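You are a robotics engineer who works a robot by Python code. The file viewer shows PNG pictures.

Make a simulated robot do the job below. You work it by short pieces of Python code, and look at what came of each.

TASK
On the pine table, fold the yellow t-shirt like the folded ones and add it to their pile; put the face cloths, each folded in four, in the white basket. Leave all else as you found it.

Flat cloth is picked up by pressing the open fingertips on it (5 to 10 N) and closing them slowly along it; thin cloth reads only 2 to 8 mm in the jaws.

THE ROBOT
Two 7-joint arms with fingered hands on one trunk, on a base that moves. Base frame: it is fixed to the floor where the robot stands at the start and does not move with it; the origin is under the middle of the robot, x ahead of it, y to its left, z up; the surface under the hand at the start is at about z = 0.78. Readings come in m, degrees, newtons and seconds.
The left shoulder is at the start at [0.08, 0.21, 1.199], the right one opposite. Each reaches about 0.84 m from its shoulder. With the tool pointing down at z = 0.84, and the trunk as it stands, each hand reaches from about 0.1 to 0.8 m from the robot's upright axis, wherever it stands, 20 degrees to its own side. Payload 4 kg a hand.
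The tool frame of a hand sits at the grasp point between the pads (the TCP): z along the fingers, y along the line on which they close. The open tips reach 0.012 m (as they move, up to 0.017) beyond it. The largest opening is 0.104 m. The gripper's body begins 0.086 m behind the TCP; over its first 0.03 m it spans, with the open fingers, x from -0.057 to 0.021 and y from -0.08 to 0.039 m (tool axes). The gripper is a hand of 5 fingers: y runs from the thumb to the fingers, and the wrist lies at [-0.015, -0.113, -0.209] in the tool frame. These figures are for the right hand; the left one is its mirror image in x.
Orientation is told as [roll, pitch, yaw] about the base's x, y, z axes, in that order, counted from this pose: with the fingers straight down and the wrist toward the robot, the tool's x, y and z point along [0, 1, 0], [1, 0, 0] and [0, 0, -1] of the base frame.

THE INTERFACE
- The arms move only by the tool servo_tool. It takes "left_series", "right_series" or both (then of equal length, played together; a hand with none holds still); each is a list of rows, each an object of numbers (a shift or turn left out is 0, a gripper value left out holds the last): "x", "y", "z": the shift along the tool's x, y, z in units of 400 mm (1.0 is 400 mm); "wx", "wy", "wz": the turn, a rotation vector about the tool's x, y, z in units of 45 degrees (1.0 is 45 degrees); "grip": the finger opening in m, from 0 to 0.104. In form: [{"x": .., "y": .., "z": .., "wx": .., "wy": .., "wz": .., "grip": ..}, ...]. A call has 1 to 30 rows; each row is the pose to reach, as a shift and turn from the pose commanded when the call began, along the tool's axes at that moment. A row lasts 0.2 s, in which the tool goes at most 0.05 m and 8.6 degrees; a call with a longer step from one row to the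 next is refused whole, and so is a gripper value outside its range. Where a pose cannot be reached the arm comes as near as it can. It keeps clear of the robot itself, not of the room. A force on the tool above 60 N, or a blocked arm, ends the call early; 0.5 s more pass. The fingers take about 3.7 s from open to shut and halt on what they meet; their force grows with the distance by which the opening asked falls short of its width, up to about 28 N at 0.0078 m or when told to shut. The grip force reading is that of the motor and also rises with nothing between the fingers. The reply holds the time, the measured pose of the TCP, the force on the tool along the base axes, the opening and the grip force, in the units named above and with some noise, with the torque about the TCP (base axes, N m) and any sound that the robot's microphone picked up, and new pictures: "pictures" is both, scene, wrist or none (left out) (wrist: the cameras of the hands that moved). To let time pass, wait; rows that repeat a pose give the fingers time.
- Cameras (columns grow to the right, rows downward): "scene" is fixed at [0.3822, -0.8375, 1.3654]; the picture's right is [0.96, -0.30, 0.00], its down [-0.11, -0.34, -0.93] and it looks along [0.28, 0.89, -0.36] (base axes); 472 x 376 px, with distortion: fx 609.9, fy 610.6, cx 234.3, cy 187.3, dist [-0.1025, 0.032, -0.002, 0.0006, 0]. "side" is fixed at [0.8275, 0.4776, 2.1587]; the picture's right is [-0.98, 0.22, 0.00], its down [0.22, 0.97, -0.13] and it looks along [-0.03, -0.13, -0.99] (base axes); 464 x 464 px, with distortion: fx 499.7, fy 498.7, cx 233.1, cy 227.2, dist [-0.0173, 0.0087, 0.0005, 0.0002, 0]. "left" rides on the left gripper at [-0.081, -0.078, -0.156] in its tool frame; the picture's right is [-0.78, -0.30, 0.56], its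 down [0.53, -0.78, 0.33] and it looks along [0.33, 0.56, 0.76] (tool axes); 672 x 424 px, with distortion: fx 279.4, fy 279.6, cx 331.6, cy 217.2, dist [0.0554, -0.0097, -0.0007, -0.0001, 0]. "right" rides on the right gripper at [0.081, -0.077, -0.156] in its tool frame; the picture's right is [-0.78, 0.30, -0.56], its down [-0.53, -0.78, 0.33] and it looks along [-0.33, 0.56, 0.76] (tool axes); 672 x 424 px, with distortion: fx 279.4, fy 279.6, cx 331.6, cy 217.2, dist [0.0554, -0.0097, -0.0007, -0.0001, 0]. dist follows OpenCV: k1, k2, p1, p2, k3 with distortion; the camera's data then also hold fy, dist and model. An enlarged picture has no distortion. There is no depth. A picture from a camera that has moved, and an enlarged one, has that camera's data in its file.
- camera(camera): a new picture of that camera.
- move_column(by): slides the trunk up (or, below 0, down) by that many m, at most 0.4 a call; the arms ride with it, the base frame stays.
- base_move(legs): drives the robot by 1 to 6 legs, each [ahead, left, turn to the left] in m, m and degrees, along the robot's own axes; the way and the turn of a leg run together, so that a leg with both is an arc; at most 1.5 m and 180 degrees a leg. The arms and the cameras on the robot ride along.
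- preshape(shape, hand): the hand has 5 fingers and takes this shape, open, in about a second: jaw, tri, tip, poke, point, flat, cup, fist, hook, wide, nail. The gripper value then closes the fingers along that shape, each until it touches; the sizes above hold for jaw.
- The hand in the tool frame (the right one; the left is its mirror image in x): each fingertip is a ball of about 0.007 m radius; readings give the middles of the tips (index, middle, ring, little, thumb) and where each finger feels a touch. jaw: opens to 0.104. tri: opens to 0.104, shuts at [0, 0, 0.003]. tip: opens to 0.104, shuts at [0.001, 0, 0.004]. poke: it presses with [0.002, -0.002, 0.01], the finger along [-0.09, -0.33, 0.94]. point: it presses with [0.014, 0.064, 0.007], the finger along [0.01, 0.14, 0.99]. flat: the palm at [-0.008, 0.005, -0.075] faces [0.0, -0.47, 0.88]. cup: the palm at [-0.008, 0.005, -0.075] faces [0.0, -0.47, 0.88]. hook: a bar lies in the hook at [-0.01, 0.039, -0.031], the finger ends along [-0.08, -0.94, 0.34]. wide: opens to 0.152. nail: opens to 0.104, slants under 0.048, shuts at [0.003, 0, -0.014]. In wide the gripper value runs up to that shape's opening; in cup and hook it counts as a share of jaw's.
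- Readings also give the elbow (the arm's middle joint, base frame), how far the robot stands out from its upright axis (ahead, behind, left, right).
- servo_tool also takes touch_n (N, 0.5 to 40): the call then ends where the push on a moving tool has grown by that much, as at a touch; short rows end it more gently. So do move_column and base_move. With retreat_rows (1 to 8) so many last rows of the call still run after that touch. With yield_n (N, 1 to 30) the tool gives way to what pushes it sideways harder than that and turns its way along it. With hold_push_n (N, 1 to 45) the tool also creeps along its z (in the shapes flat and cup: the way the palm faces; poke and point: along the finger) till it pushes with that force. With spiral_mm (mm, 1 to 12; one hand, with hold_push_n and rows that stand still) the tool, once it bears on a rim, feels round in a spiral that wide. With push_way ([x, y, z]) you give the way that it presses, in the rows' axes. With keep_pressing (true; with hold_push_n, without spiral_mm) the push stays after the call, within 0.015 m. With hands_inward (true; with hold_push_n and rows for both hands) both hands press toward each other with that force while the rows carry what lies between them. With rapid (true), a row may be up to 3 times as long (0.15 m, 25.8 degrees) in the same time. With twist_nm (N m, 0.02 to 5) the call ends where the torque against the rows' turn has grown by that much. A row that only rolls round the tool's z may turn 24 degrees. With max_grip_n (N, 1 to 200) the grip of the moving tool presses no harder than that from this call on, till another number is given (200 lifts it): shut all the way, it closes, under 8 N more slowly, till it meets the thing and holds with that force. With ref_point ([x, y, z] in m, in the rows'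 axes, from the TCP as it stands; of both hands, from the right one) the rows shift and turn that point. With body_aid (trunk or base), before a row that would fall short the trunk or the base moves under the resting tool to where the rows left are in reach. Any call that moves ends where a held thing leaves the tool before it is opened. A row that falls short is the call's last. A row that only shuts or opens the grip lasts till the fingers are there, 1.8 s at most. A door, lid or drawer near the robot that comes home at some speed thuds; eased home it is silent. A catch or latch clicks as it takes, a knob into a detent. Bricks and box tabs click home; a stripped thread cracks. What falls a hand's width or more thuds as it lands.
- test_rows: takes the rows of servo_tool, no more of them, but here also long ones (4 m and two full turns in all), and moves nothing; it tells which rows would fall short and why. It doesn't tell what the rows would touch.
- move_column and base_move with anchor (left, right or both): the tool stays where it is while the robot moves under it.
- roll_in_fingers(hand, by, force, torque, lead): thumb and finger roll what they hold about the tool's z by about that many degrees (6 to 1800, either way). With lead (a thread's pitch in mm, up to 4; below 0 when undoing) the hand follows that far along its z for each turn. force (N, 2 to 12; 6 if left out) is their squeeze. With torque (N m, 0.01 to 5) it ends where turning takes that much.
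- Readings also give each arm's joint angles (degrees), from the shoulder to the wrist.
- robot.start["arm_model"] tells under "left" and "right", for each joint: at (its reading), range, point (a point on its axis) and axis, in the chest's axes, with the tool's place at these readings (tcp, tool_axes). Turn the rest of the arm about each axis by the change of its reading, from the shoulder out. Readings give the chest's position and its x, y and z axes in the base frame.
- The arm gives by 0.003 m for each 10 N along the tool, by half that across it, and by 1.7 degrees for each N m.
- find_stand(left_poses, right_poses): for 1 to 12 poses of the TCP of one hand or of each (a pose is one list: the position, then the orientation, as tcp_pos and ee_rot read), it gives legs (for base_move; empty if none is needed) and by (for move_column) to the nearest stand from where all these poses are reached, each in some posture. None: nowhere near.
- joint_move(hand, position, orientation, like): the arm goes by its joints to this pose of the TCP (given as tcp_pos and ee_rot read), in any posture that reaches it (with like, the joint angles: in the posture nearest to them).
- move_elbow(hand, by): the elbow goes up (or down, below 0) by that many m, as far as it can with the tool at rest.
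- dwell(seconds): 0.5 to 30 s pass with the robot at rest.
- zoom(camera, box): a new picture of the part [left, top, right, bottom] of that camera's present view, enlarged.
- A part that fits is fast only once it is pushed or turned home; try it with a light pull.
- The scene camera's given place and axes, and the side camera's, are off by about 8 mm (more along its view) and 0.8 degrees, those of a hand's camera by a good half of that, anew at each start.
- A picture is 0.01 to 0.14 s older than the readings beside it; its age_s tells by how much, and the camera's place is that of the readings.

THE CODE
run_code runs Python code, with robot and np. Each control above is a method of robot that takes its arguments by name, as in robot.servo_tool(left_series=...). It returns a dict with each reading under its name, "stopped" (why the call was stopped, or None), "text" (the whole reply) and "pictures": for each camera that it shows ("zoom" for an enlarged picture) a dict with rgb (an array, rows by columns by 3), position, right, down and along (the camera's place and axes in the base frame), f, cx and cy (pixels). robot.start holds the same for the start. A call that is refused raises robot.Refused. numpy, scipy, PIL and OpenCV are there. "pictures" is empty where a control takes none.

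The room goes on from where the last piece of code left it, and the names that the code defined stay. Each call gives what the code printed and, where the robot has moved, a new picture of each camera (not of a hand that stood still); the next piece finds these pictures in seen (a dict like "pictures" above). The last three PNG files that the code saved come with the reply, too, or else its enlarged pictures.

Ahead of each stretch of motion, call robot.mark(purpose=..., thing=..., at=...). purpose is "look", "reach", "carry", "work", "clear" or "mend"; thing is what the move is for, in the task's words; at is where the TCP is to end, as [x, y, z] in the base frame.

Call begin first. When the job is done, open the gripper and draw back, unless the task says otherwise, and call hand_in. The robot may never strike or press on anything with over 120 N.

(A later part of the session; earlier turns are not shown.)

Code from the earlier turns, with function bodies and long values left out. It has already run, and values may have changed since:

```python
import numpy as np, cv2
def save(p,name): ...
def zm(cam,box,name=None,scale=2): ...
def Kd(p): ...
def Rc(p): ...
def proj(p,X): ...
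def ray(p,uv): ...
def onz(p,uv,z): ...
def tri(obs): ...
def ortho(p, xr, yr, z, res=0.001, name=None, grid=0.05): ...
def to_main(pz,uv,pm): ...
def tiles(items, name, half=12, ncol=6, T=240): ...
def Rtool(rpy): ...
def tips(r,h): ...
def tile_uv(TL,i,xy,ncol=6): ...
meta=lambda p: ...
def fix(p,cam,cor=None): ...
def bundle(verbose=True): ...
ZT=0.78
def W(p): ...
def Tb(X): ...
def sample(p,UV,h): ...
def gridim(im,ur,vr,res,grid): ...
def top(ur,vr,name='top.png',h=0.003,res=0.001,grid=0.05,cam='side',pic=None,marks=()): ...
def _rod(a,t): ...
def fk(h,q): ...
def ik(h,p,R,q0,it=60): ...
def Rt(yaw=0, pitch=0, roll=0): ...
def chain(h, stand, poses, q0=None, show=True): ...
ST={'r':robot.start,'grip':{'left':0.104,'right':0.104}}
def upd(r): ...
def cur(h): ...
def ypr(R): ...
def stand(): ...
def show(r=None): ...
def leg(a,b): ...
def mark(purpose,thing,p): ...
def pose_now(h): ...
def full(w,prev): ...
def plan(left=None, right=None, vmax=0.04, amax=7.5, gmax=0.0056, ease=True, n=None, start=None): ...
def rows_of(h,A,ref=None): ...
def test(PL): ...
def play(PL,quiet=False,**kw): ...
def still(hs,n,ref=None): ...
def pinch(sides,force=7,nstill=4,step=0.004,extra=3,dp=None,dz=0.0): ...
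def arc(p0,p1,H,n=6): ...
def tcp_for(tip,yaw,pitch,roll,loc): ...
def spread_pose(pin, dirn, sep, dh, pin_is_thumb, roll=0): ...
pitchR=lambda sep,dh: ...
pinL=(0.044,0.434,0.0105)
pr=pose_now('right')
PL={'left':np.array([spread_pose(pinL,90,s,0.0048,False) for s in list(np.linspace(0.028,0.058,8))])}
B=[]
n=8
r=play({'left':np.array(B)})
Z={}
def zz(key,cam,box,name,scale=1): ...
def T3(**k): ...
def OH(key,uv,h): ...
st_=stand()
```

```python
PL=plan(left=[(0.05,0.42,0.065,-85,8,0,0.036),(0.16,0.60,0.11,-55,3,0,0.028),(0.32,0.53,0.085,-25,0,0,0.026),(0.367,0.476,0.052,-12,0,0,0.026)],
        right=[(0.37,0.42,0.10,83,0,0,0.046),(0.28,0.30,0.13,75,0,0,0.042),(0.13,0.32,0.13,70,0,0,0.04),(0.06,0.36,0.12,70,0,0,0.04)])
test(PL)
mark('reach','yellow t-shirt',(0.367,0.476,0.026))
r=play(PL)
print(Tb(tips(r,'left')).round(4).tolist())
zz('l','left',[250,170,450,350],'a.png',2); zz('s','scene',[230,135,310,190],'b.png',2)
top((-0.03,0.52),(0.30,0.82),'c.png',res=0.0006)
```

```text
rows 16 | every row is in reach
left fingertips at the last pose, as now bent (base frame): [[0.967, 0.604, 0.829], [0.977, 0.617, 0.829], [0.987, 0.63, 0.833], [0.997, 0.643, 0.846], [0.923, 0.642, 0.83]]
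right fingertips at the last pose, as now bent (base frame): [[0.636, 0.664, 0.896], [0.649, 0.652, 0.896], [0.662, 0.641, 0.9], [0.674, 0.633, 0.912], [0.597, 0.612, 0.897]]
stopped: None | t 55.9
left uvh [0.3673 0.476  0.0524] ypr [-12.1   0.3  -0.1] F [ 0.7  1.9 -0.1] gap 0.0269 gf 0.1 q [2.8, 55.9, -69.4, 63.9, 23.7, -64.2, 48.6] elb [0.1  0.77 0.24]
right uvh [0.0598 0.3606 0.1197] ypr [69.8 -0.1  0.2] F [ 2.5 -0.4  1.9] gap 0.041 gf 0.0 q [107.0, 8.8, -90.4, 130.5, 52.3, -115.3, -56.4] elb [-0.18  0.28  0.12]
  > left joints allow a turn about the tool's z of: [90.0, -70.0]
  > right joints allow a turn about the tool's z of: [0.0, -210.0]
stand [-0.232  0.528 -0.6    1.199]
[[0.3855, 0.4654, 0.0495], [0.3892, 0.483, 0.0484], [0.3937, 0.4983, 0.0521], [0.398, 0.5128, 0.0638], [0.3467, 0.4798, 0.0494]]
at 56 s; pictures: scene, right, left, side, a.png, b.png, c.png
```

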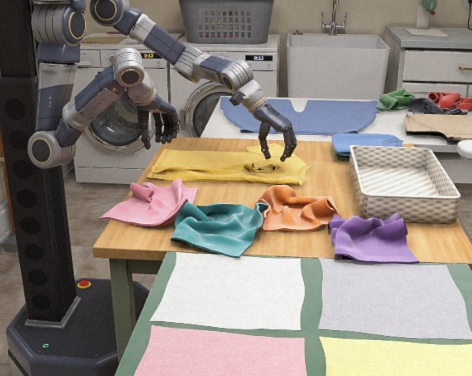

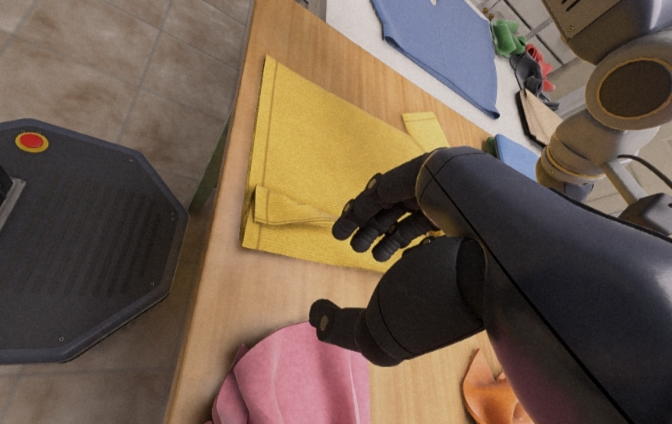

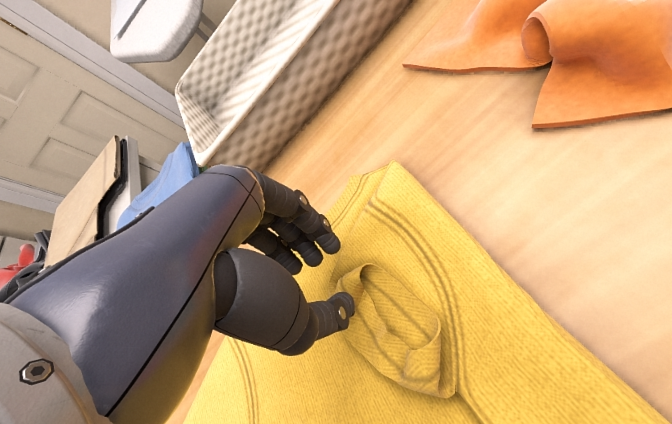

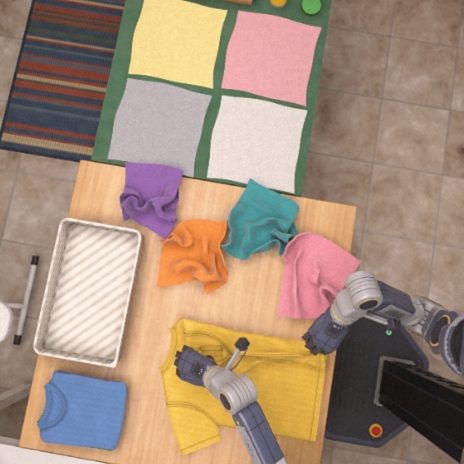

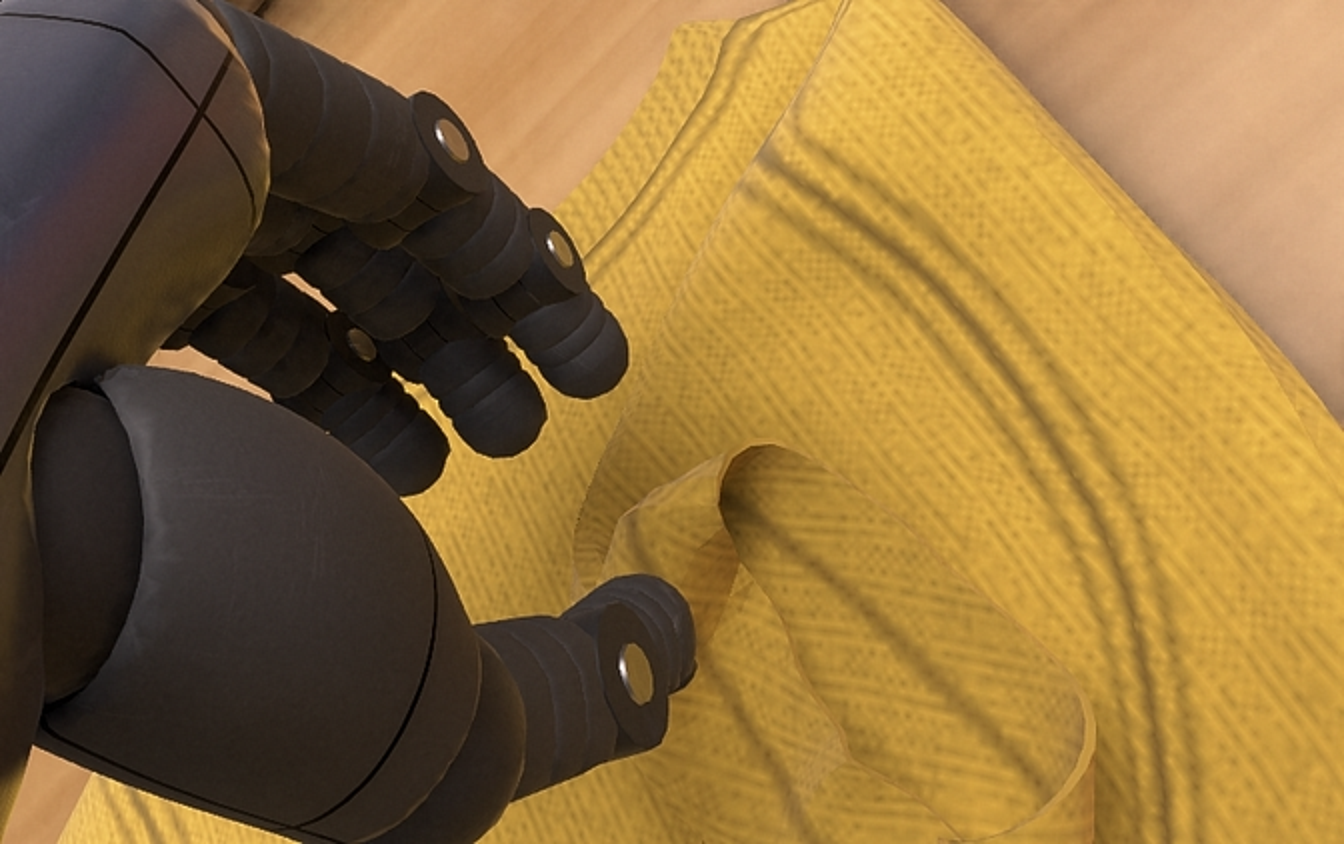

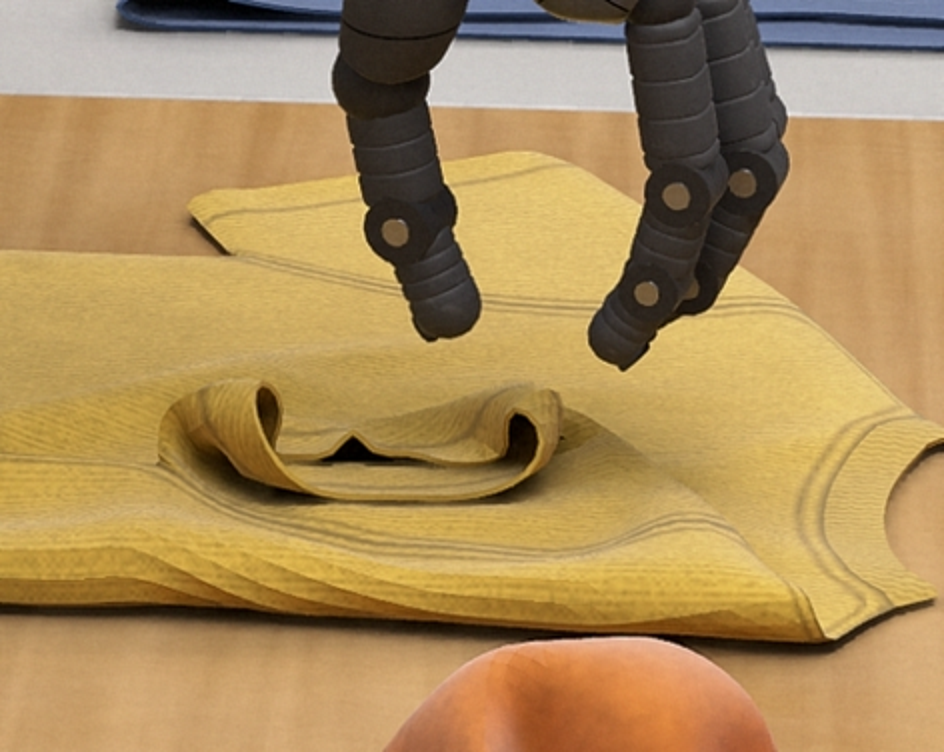

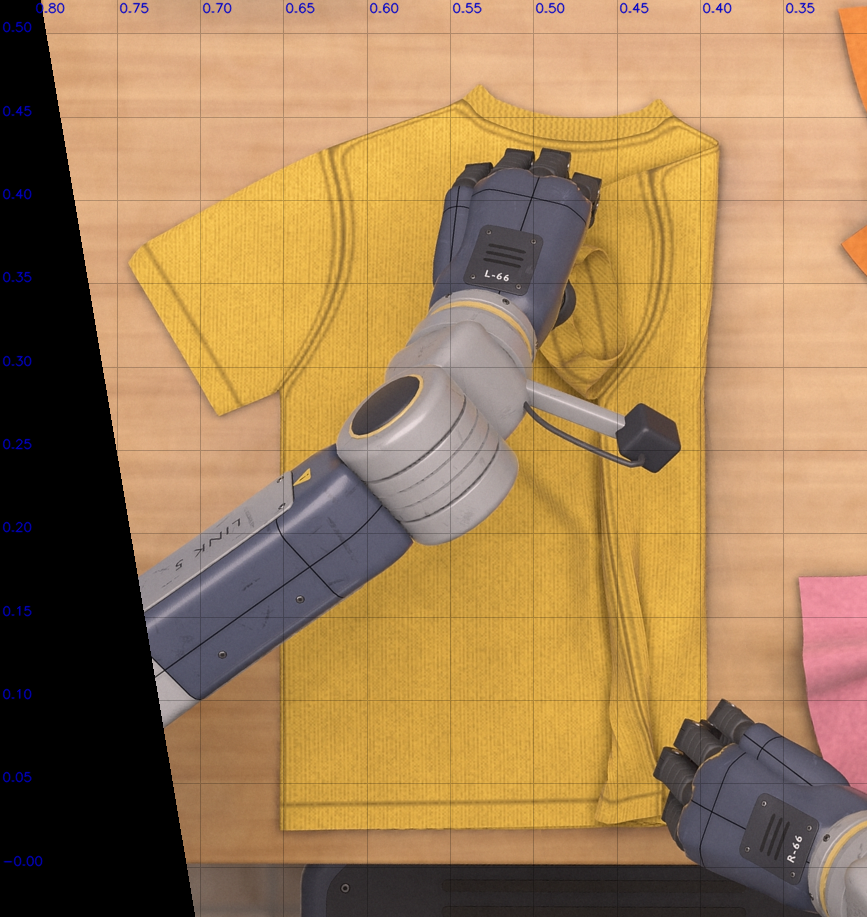

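```python
r=play(plan(left=[(0.3665,0.477,0.0245,-8,0,0,0.022)],vmax=0.012),quiet=True)
p=pose_now('left'); A=[]
for g in (0.017,0.012,0.007,0.002,0,0,0): q=p.copy(); q[6]=g; A.append(q)
r=play({'left':np.array(A)})
zz('l',"left",[270,200,430,330],'a.png',1)
if r['left_grasp_force']>3:
    PL=plan(left=[(0.366,0.481,0.045,-30,-3,0,0),(0.365,0.505,0.058,-75,-10,0,0),(0.365,0.53,0.045,-112,-15,0,0),(0.364,0.54,0.03,-125,-15,0,0)],vmax=0.015)
    test(PL); mark('work','yellow t-shirt',(0.364,0.54,0.03)); r=play(PL)
zz('l2',"left",[250,170,490,380],'b.png',1); zz('s','scene',[230,125,320,190],'c.png',2);
```

```text
stopped: None | t 59.6
left uvh [0.3666 0.4773 0.0248] ypr [-8.3 -0.2  0.4] F [ 0.5 -0.5  1.7] gap 0.0034 gf 27.9 q [0.6, 53.9, -69.4, 60.1, 20.1, -63.1, 53.3] elb [0.09 0.76 0.24]
right uvh [0.0598 0.3607 0.1197] ypr [69.9 -0.1  0.2] F [ 2.4 -0.4  2.1] gap 0.041 gf 0.2 q [107.1, 8.8, -90.6, 130.5, 52.2, -115.3, -56.4] elb [-0.18  0.28  0.12]
  > left_mean force: [0.36, -0.67, 1.68]
  > right_mean force: [2.17, -1.27, 2.14]
  > left joints allow a turn about the tool's z of: [90.0, -70.0]
stand [-0.232  0.528 -0.6    1.199]
rows 18 | every row is in reach
left fingertips at the last pose, as now bent (base frame): [[0.961, 0.685, 0.805], [0.964, 0.669, 0.801], [0.98, 0.66, 0.809], [0.985, 0.645, 0.821], [0.966, 0.676, 0.813]]
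stopped: None | t 64.7
left uvh [0.3642 0.5393 0.0306] ypr [-124.7  -15.     0.2] F [1.3 0.2 0.7] gap 0.0003 gf 28.5 q [-13.0, 73.2, -60.7, 6.9, 80.5, -82.9, -109.3] elb [0.13 0.69 0.32]
right uvh [0.0599 0.3606 0.1197] ypr [69.9 -0.1  0.2] F [ 2.9 -0.5  1.8] gap 0.041 gf 0.1 q [107.1, 8.7, -90.5, 130.6, 52.2, -115.4, -56.5] elb [-0.18  0.28  0.12]
  > left joints allow a turn about the tool's z of: [0.0, -200.0]
stand [-0.232  0.528 -0.6    1.199]
at 65 s; pictures: scene, left, side, a.png, b.png, c.png
```

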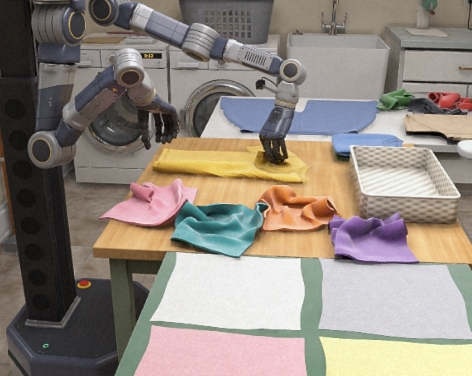

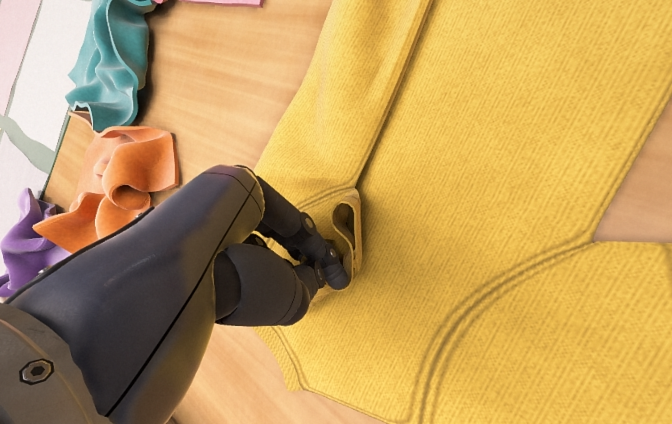

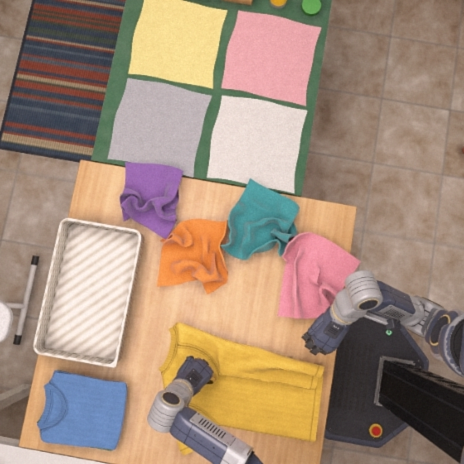

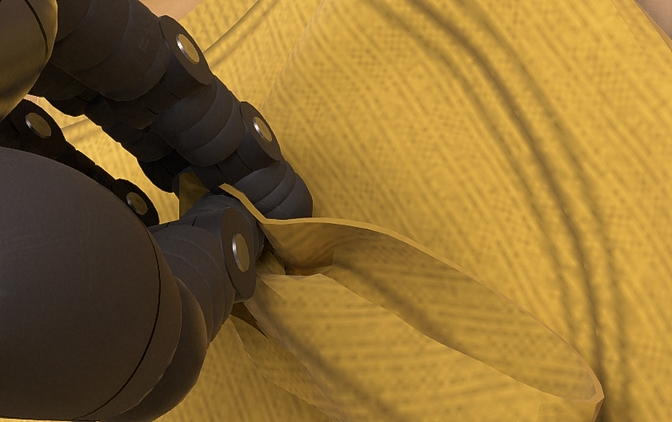

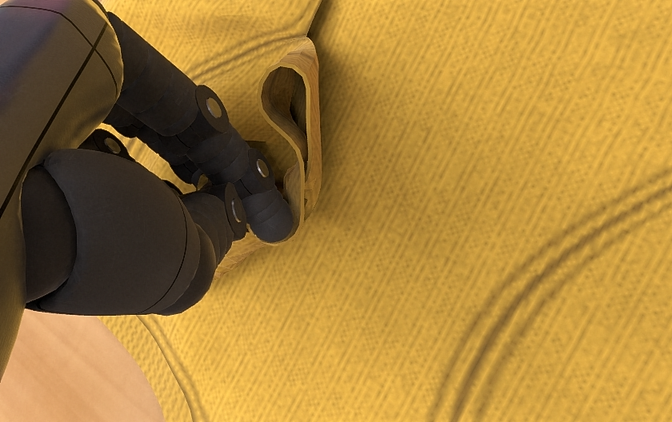

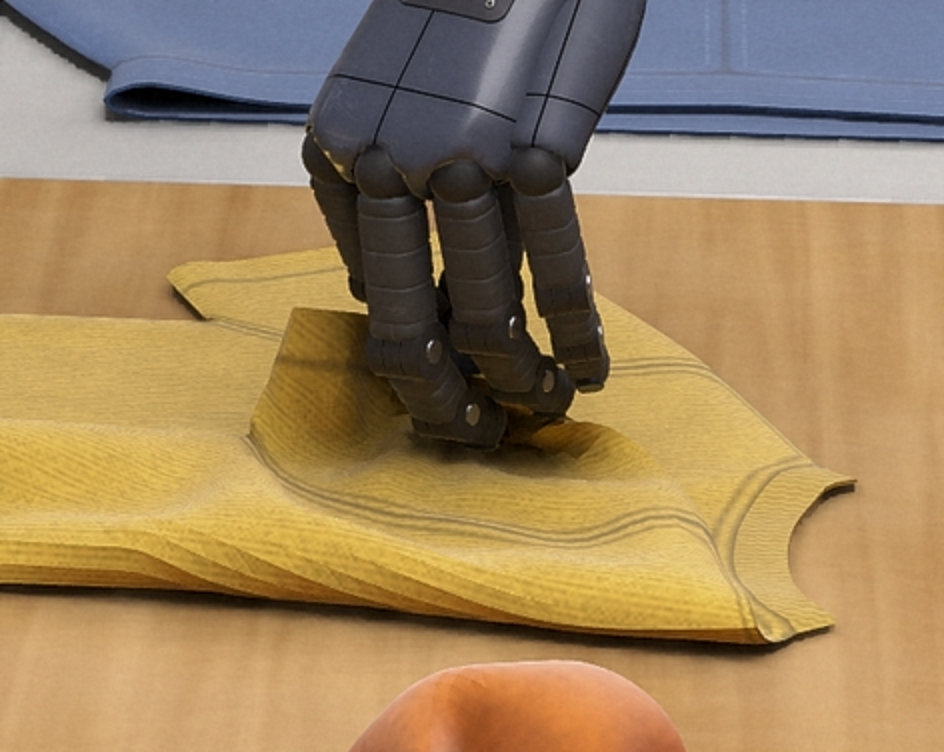

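```python
PL=plan(left=[(0.368,0.553,0.031,-108,-12,0,0.028)],vmax=0.01,amax=4)
r=play(PL,max_grip_n=10)
print(Tb(tips(r,'left')).round(4).tolist())
zz('l',"left",[250,150,490,380],'a.png',2); zz('s','scene',[230,125,320,190],'b.png',2);
top((0.2,0.52),(0.35,0.70),'c.png',res=0.0005)
```

```text
stopped: None | t 66.5
left uvh [0.3672 0.5536 0.0304] ypr [-1.082e+02 -1.220e+01 -1.000e-01] F [2.3 2.3 0.7] gap 0.0274 gf 0.0 q [-3.8, 69.5, -62.4, 19.5, 82.9, -78.9, -91.5] elb [0.13 0.74 0.3 ]
right uvh [0.0599 0.3609 0.1198] ypr [69.9 -0.1  0.2] F [ 2.6 -0.1  2.5] gap 0.041 gf 0.1 q [107.2, 8.7, -90.5, 130.6, 52.2, -115.4, -56.5] elb [-0.18  0.28  0.12]
  > left joints allow a turn about the tool's z of: [0.0, -180.0]
stand [-0.232  0.528 -0.6    1.199]
[[0.3553, 0.5362, 0.0216], [0.3707, 0.5314, 0.0219], [0.388, 0.5252, 0.0257], [0.4, 0.5163, 0.0375], [0.3739, 0.5745, 0.0319]]
at 67 s; pictures: scene, left, side, a.png, b.png, c.png
```

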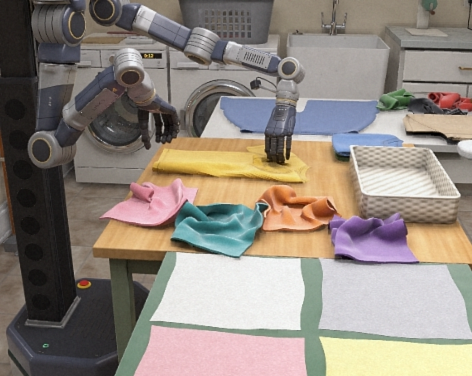

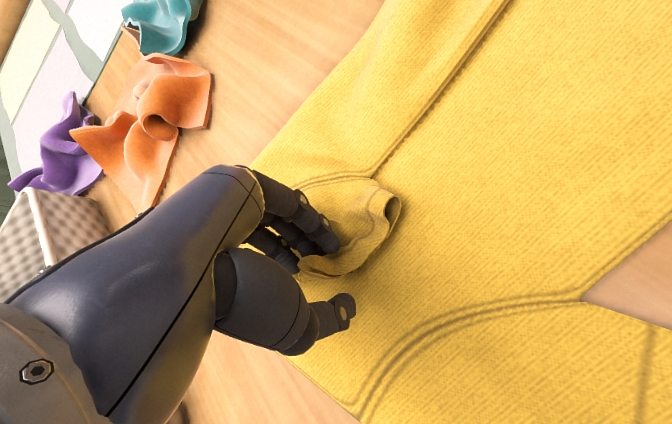

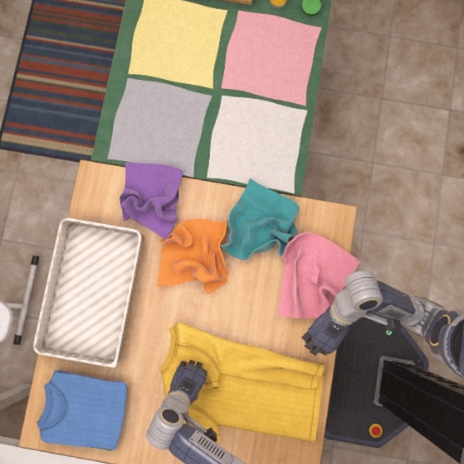

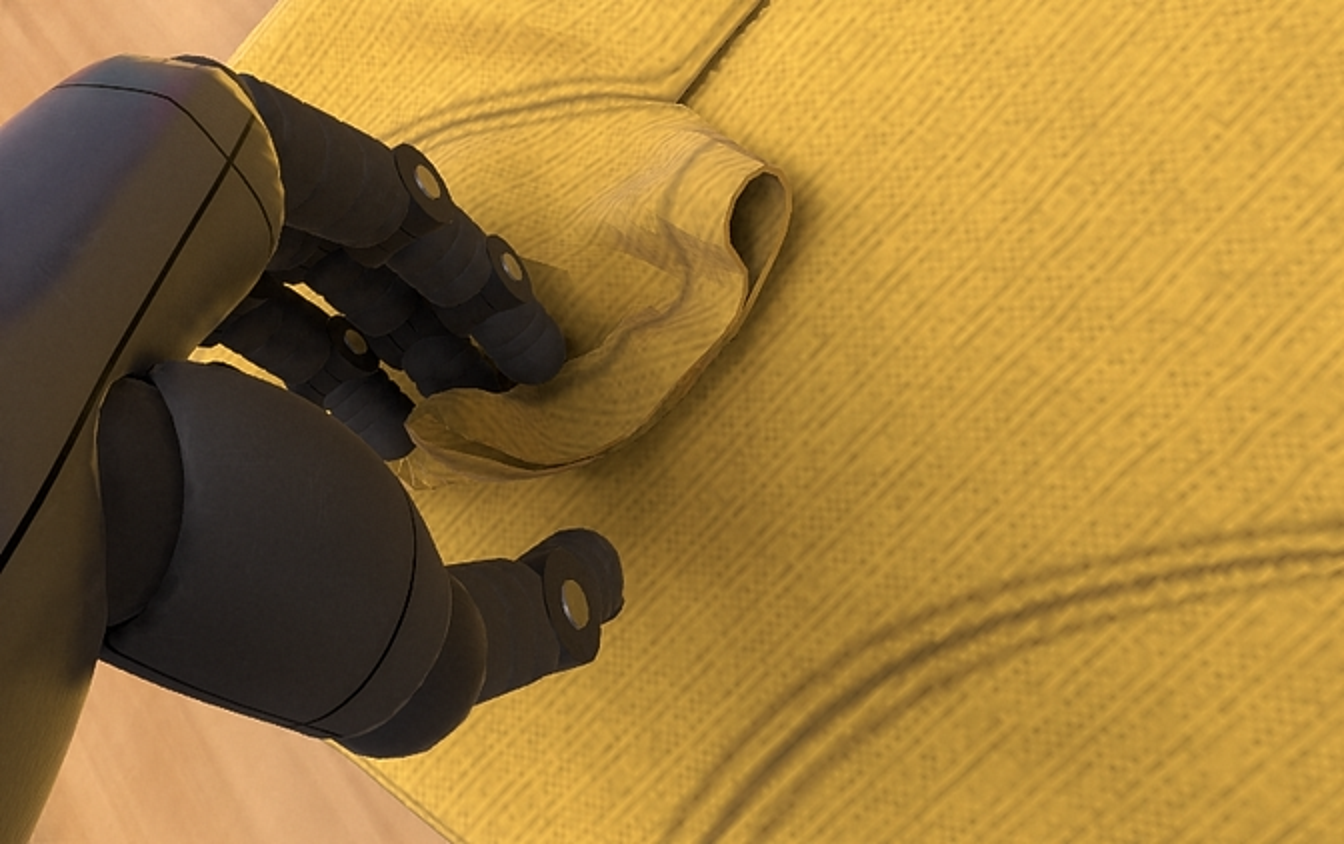

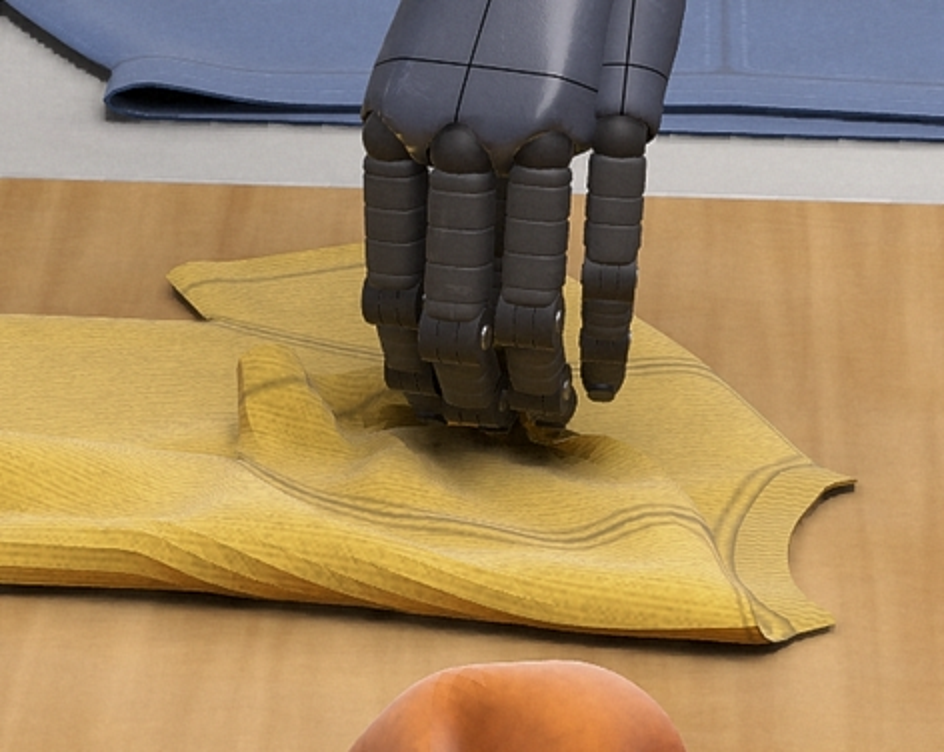

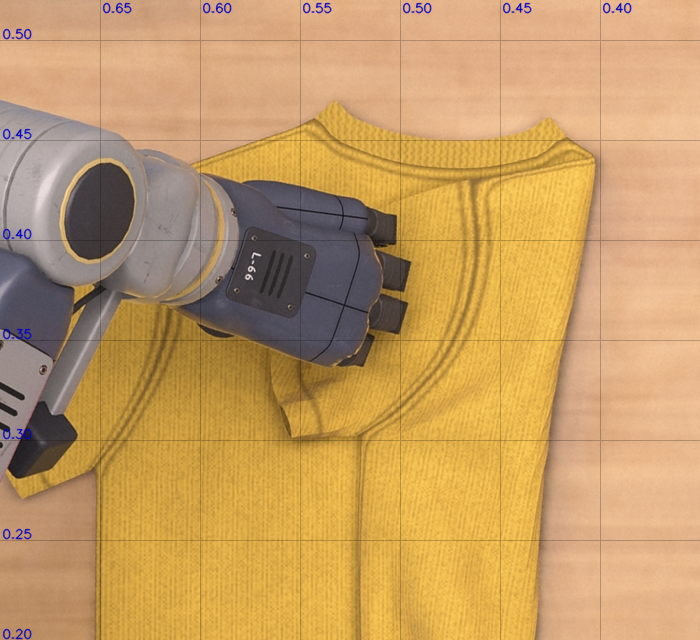

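```python
PL=plan(left=[(0.378,0.572,0.030,-106,-12,0,0.028),(0.388,0.60,0.030,-100,-12,0,0.028),(0.385,0.63,0.05,-85,-6,0,0.028),(0.36,0.66,0.085,-65,0,0,0.028)],vmax=0.014,amax=6)
mark('work','yellow t-shirt',(0.388,0.60,0.03))
r=play(PL)
zz('l',"left",[300,100,600,380],'a.png',2); zz('s','scene',[125,115,325,215],'b.png',2);
top((-0.03,0.52),(0.30,0.82),'c.png',res=0.0006)
```

```text
stopped: None | t 70.3
left uvh [0.36   0.66   0.0852] ypr [-64.7   0.4  -0.3] F [ 0.8 -0.3  0.4] gap 0.0275 gf 0.1 q [32.8, 56.9, -61.7, 63.8, 75.0, -70.4, -47.8] elb [0.05 0.89 0.25]
right uvh [0.0598 0.3614 0.1198] ypr [69.9 -0.1  0.2] F [ 2.5 -0.4  2.6] gap 0.041 gf 0.0 q [107.2, 8.7, -90.6, 130.5, 52.1, -115.4, -56.5] elb [-0.18  0.28  0.12]
  > left joints allow a turn about the tool's z of: [60.0, -190.0]
stand [-0.232  0.528 -0.6    1.199]
at 70 s; pictures: scene, left, side, a.png, b.png, c.png
```

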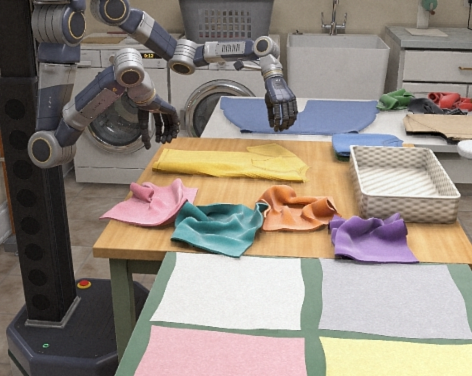

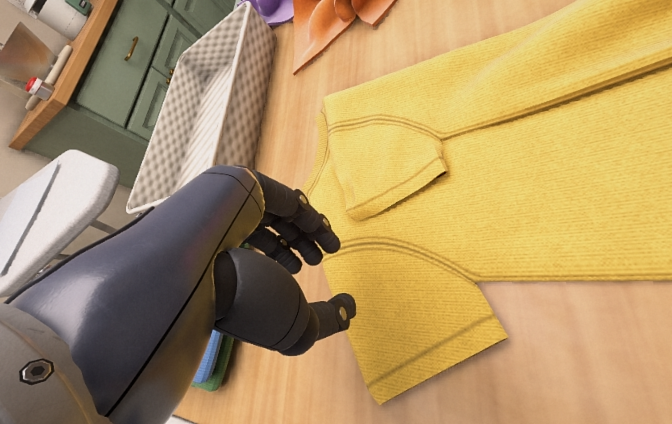

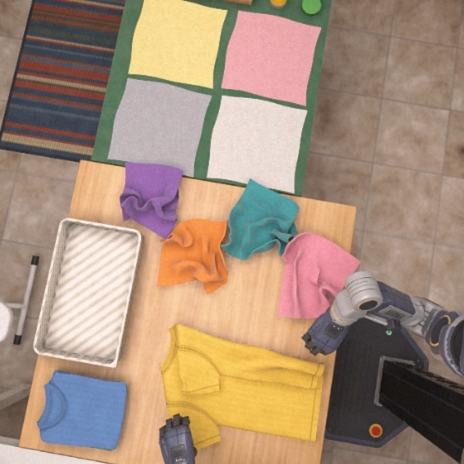

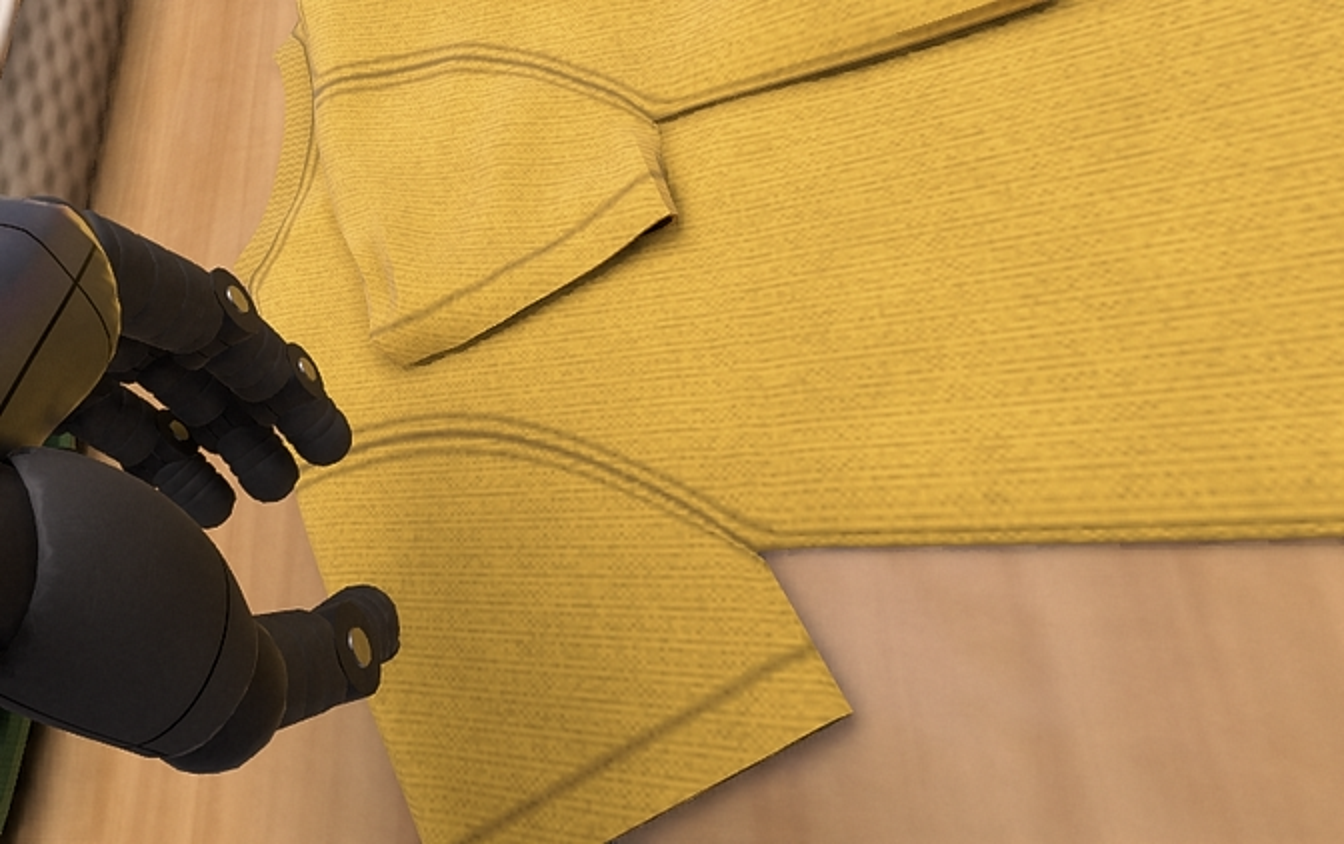

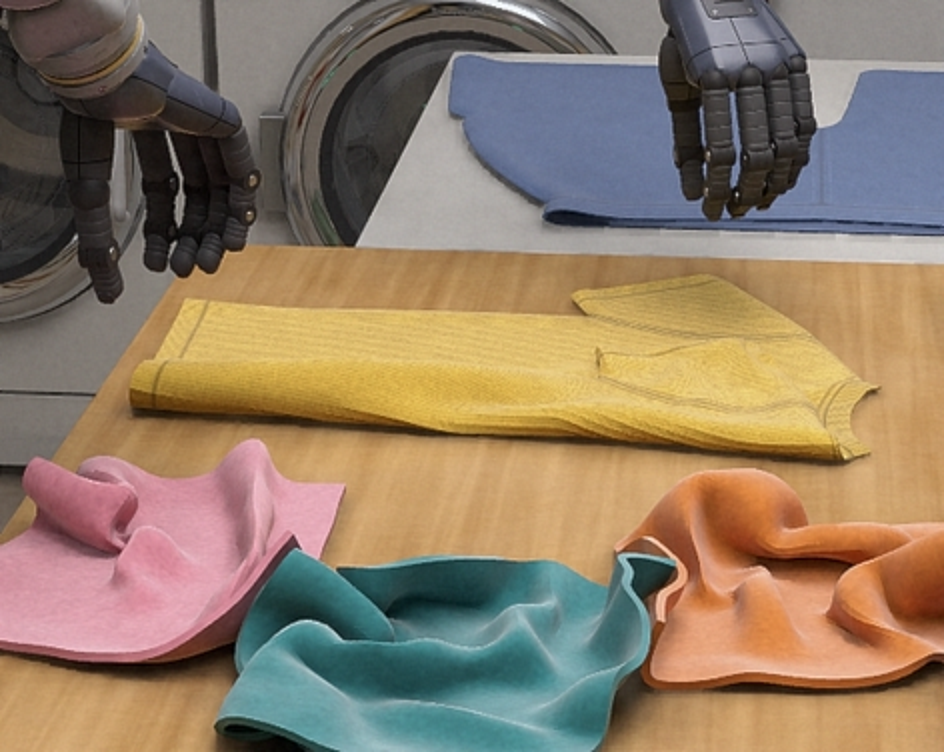

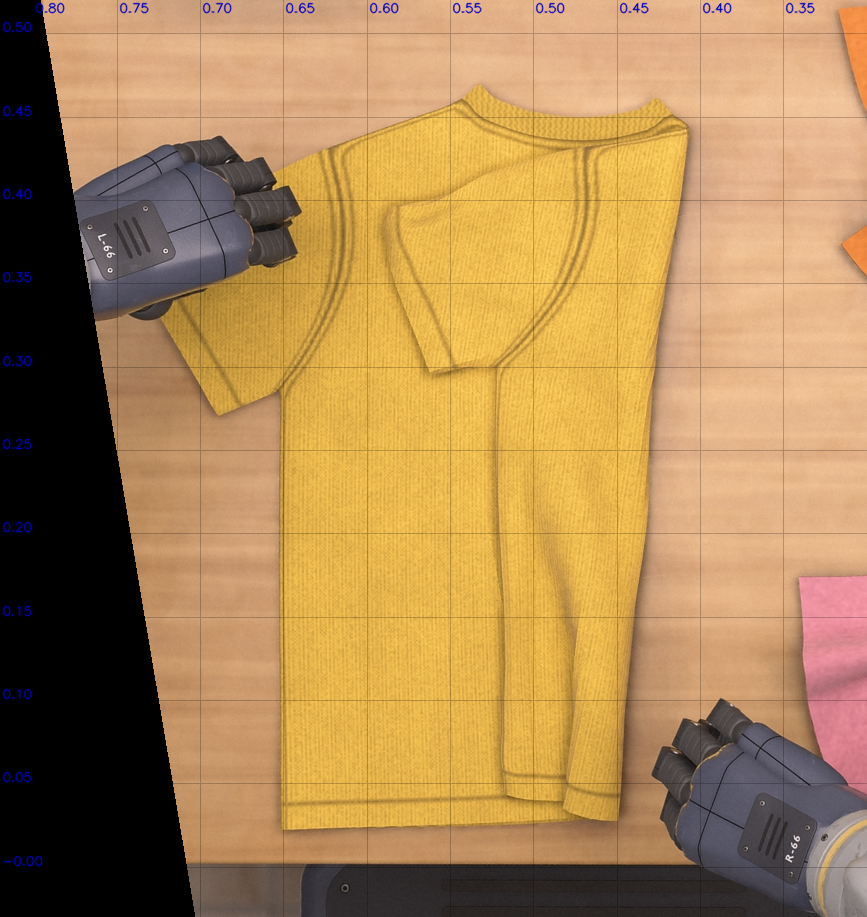

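```python
zz('l',"left",[410,130,480,200],'a.png',1); zz('r',"right",[215,140,345,260],'b.png',1); zz('s','scene',[140,135,290,190],'c.png',2);
```

```text
at 70 s; pictures: a.png, b.png, c.png
```

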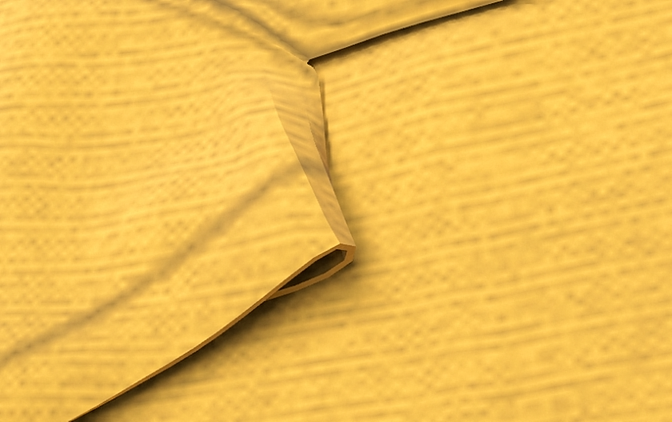

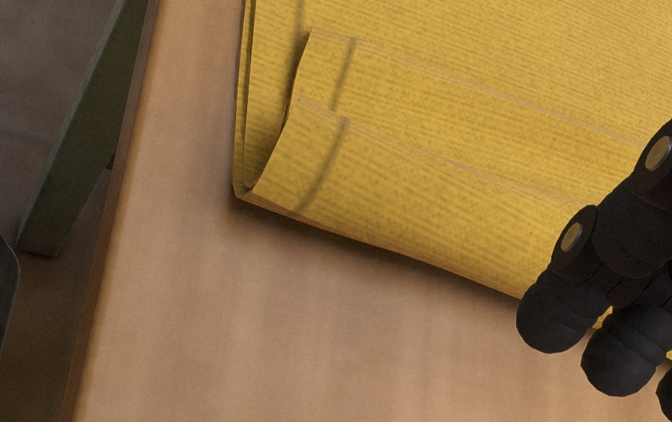

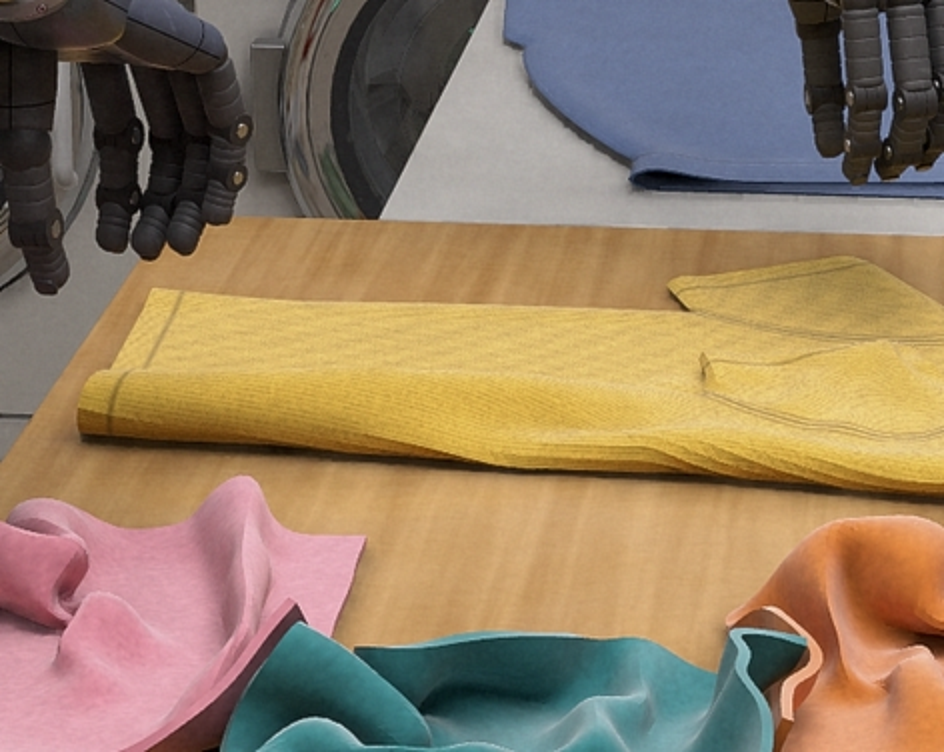

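```python
zz('t','side',[285,345,345,405],'a.png',1); zz('t2','side',[185,365,245,425],'b.png',1)
T3(l=(345,244),s=(703,353)); T3(r=(298,100),s=(96,372)); T3(r=(253,190),s=(78,410)); T3(r=(236,198),s=(80,434)); T3(l=(309,63),s=(702,393))
print(OH('r',(311,28),0.012),OH('r',(311,28),0.02))
```

```text
[0.2967 0.5603 0.0141] [np.float64(0.0012), np.float64(0.0012)]
[0.036  0.4771 0.0265] [np.float64(0.0025), np.float64(0.0025)]
[0.0314 0.4517 0.0164] [np.float64(0.0006), np.float64(0.0006)]
[0.0308 0.4545 0.0039] [np.float64(0.0003), np.float64(0.0003)]
[0.2997 0.5237 0.0078] [np.float64(0.0003), np.float64(0.0003)]
[0.04437086 0.51592695 0.012     ] [0.04170922 0.50968347 0.02      ]
at 70 s; pictures: a.png, b.png
```

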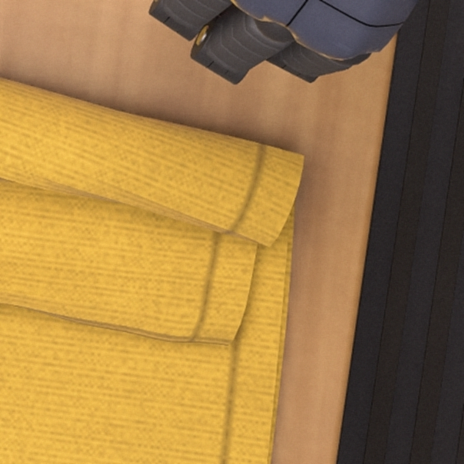

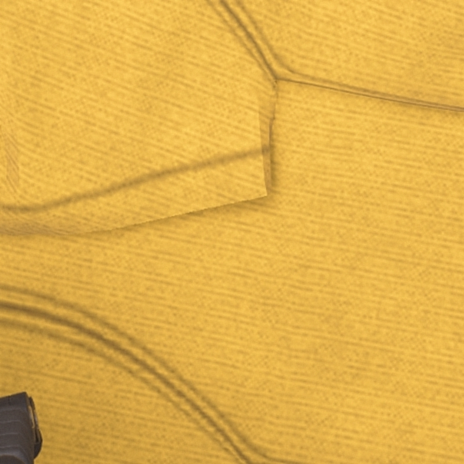

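```python
PL=plan(right=[(0.068,0.44,0.085,84,-6,0,0.04),(0.068,0.476,0.052,90,-12,0,0.036),(0.068,0.478,0.0265,90,-12,0,0.036)],vmax=0.025)
test(PL)
mark('mend','yellow t-shirt',(0.068,0.478,0.0265))
r=play(PL)
print(Tb(tips(r,'right')).round(4).tolist())
zz('r',"right",[230,170,430,350],'b.png',1); zz('s','scene',[135,140,215,195],'c.png',2);
```

```text
rows 9 | every row is in reach
right fingertips at the last pose, as now bent (base frame): [[0.676, 0.767, 0.797], [0.691, 0.76, 0.797], [0.707, 0.756, 0.801], [0.723, 0.754, 0.813], [0.661, 0.715, 0.81]]
stopped: None | t 73.3
left uvh [0.36   0.6601 0.0849] ypr [-64.8   0.4  -0.3] F [ 1.7 -0.4  1.1] gap 0.0275 gf 0.0 q [32.8, 56.8, -61.7, 63.8, 75.0, -70.3, -47.8] elb [0.05 0.89 0.25]
right uvh [0.068  0.4779 0.027 ] ypr [ 89.9 -12.   -0.3] F [ 1.7 -0.7 -0.5] gap 0.037 gf 0.1 q [62.6, 18.8, -97.0, 113.5, 38.0, -92.4, -44.8] elb [-0.12  0.22  0.14]
  > right joints allow a turn about the tool's z of: [260.0, -190.0]
stand [-0.232  0.528 -0.6    1.199]
[[0.0623, 0.5008, 0.0174], [0.0798, 0.5026, 0.0176], [0.0946, 0.5025, 0.0221], [0.1105, 0.5081, 0.0338], [0.069, 0.4527, 0.0296]]
at 73 s; pictures: scene, right, side, b.png, c.png
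```

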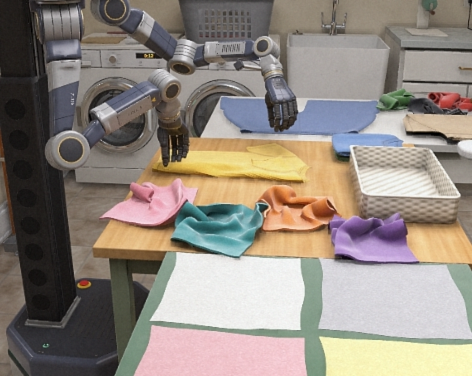

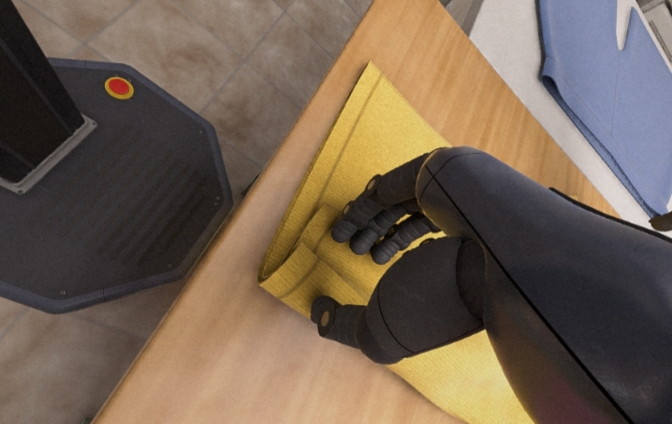

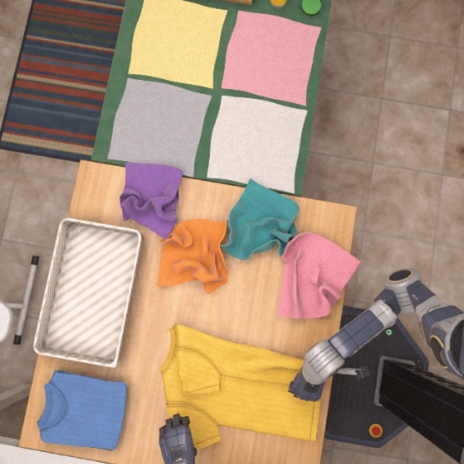

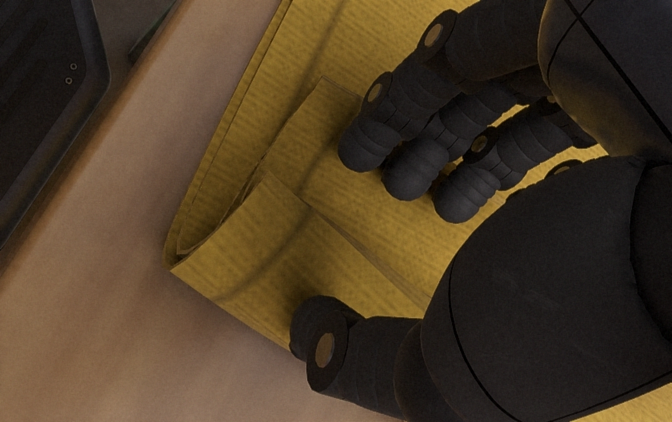

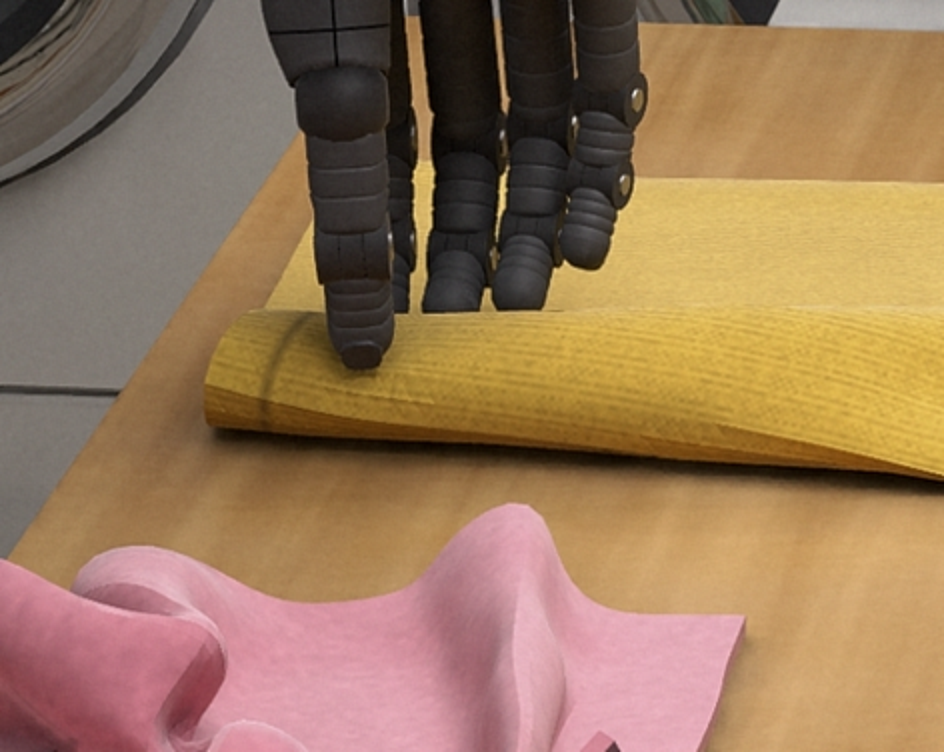

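```python
PL=plan(right=[(0.068,0.463,0.0235,90,-6,0,0.022),(0.068,0.447,0.022,90,0,0,0.0)],vmax=0.008,gmax=0.0045,ease=False)
PL['right']=np.vstack([PL['right']]+[PL['right'][-1:]]*3)
r=play(PL,max_grip_n=9)
zz('r',"right",[230,170,430,350],'a.png',1)
if r['right_grasp_force']>2:
    mark('work','yellow t-shirt',(0.064,0.405,0.022))
    r=play(plan(right=[(0.066,0.425,0.028,90,8,0,0),(0.064,0.405,0.022,90,15,0,0)],vmax=0.01))
zz('r2',"right",[180,130,480,380],'b.png',1)
top((-0.03,0.52),(0.30,0.82),'c.png',res=0.0006)
```

```text
stopped: None | t 76.2
left uvh [0.36   0.6599 0.0849] ypr [-64.8   0.4  -0.3] F [ 1.7 -0.4  1.1] gap 0.0275 gf 0.1 q [32.8, 56.8, -61.7, 63.8, 75.0, -70.3, -47.8] elb [0.05 0.89 0.25]
right uvh [0.0683 0.4466 0.0221] ypr [90.   0.1  0. ] F [ 2.4 -0.3  0.1] gap 0.0088 gf 9.0 q [88.7, 26.3, -111.6, 113.2, 56.5, -82.0, -58.6] elb [-0.16  0.18  0.15]
  > left_mean force: [1.39, -0.96, 1.09]
  > right_mean force: [2.1, -1.15, 0.19]
  > right joints allow a turn about the tool's z of: [50.0, -200.0]
stand [-0.232  0.528 -0.6    1.199]
stopped: None | t 78.3
left uvh [0.3601 0.6597 0.0851] ypr [-64.8   0.4  -0.3] F [0.2 0.3 1.6] gap 0.0275 gf 0.1 q [32.8, 56.9, -61.7, 63.8, 75.0, -70.3, -47.8] elb [0.05 0.89 0.25]
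right uvh [0.0635 0.4049 0.0218] ypr [89.9 14.8  0.2] F [4.  0.9 3.5] gap 0.0061 gf 8.6 q [99.2, 40.2, -115.8, 106.5, 86.2, -71.9, -79.1] elb [-0.2   0.12  0.2 ]
  > right joints allow a turn about the tool's z of: [40.0, -220.0]
stand [-0.232  0.528 -0.6    1.199]
at 78 s; pictures: scene, right, side, a.png, b.png, c.png
```

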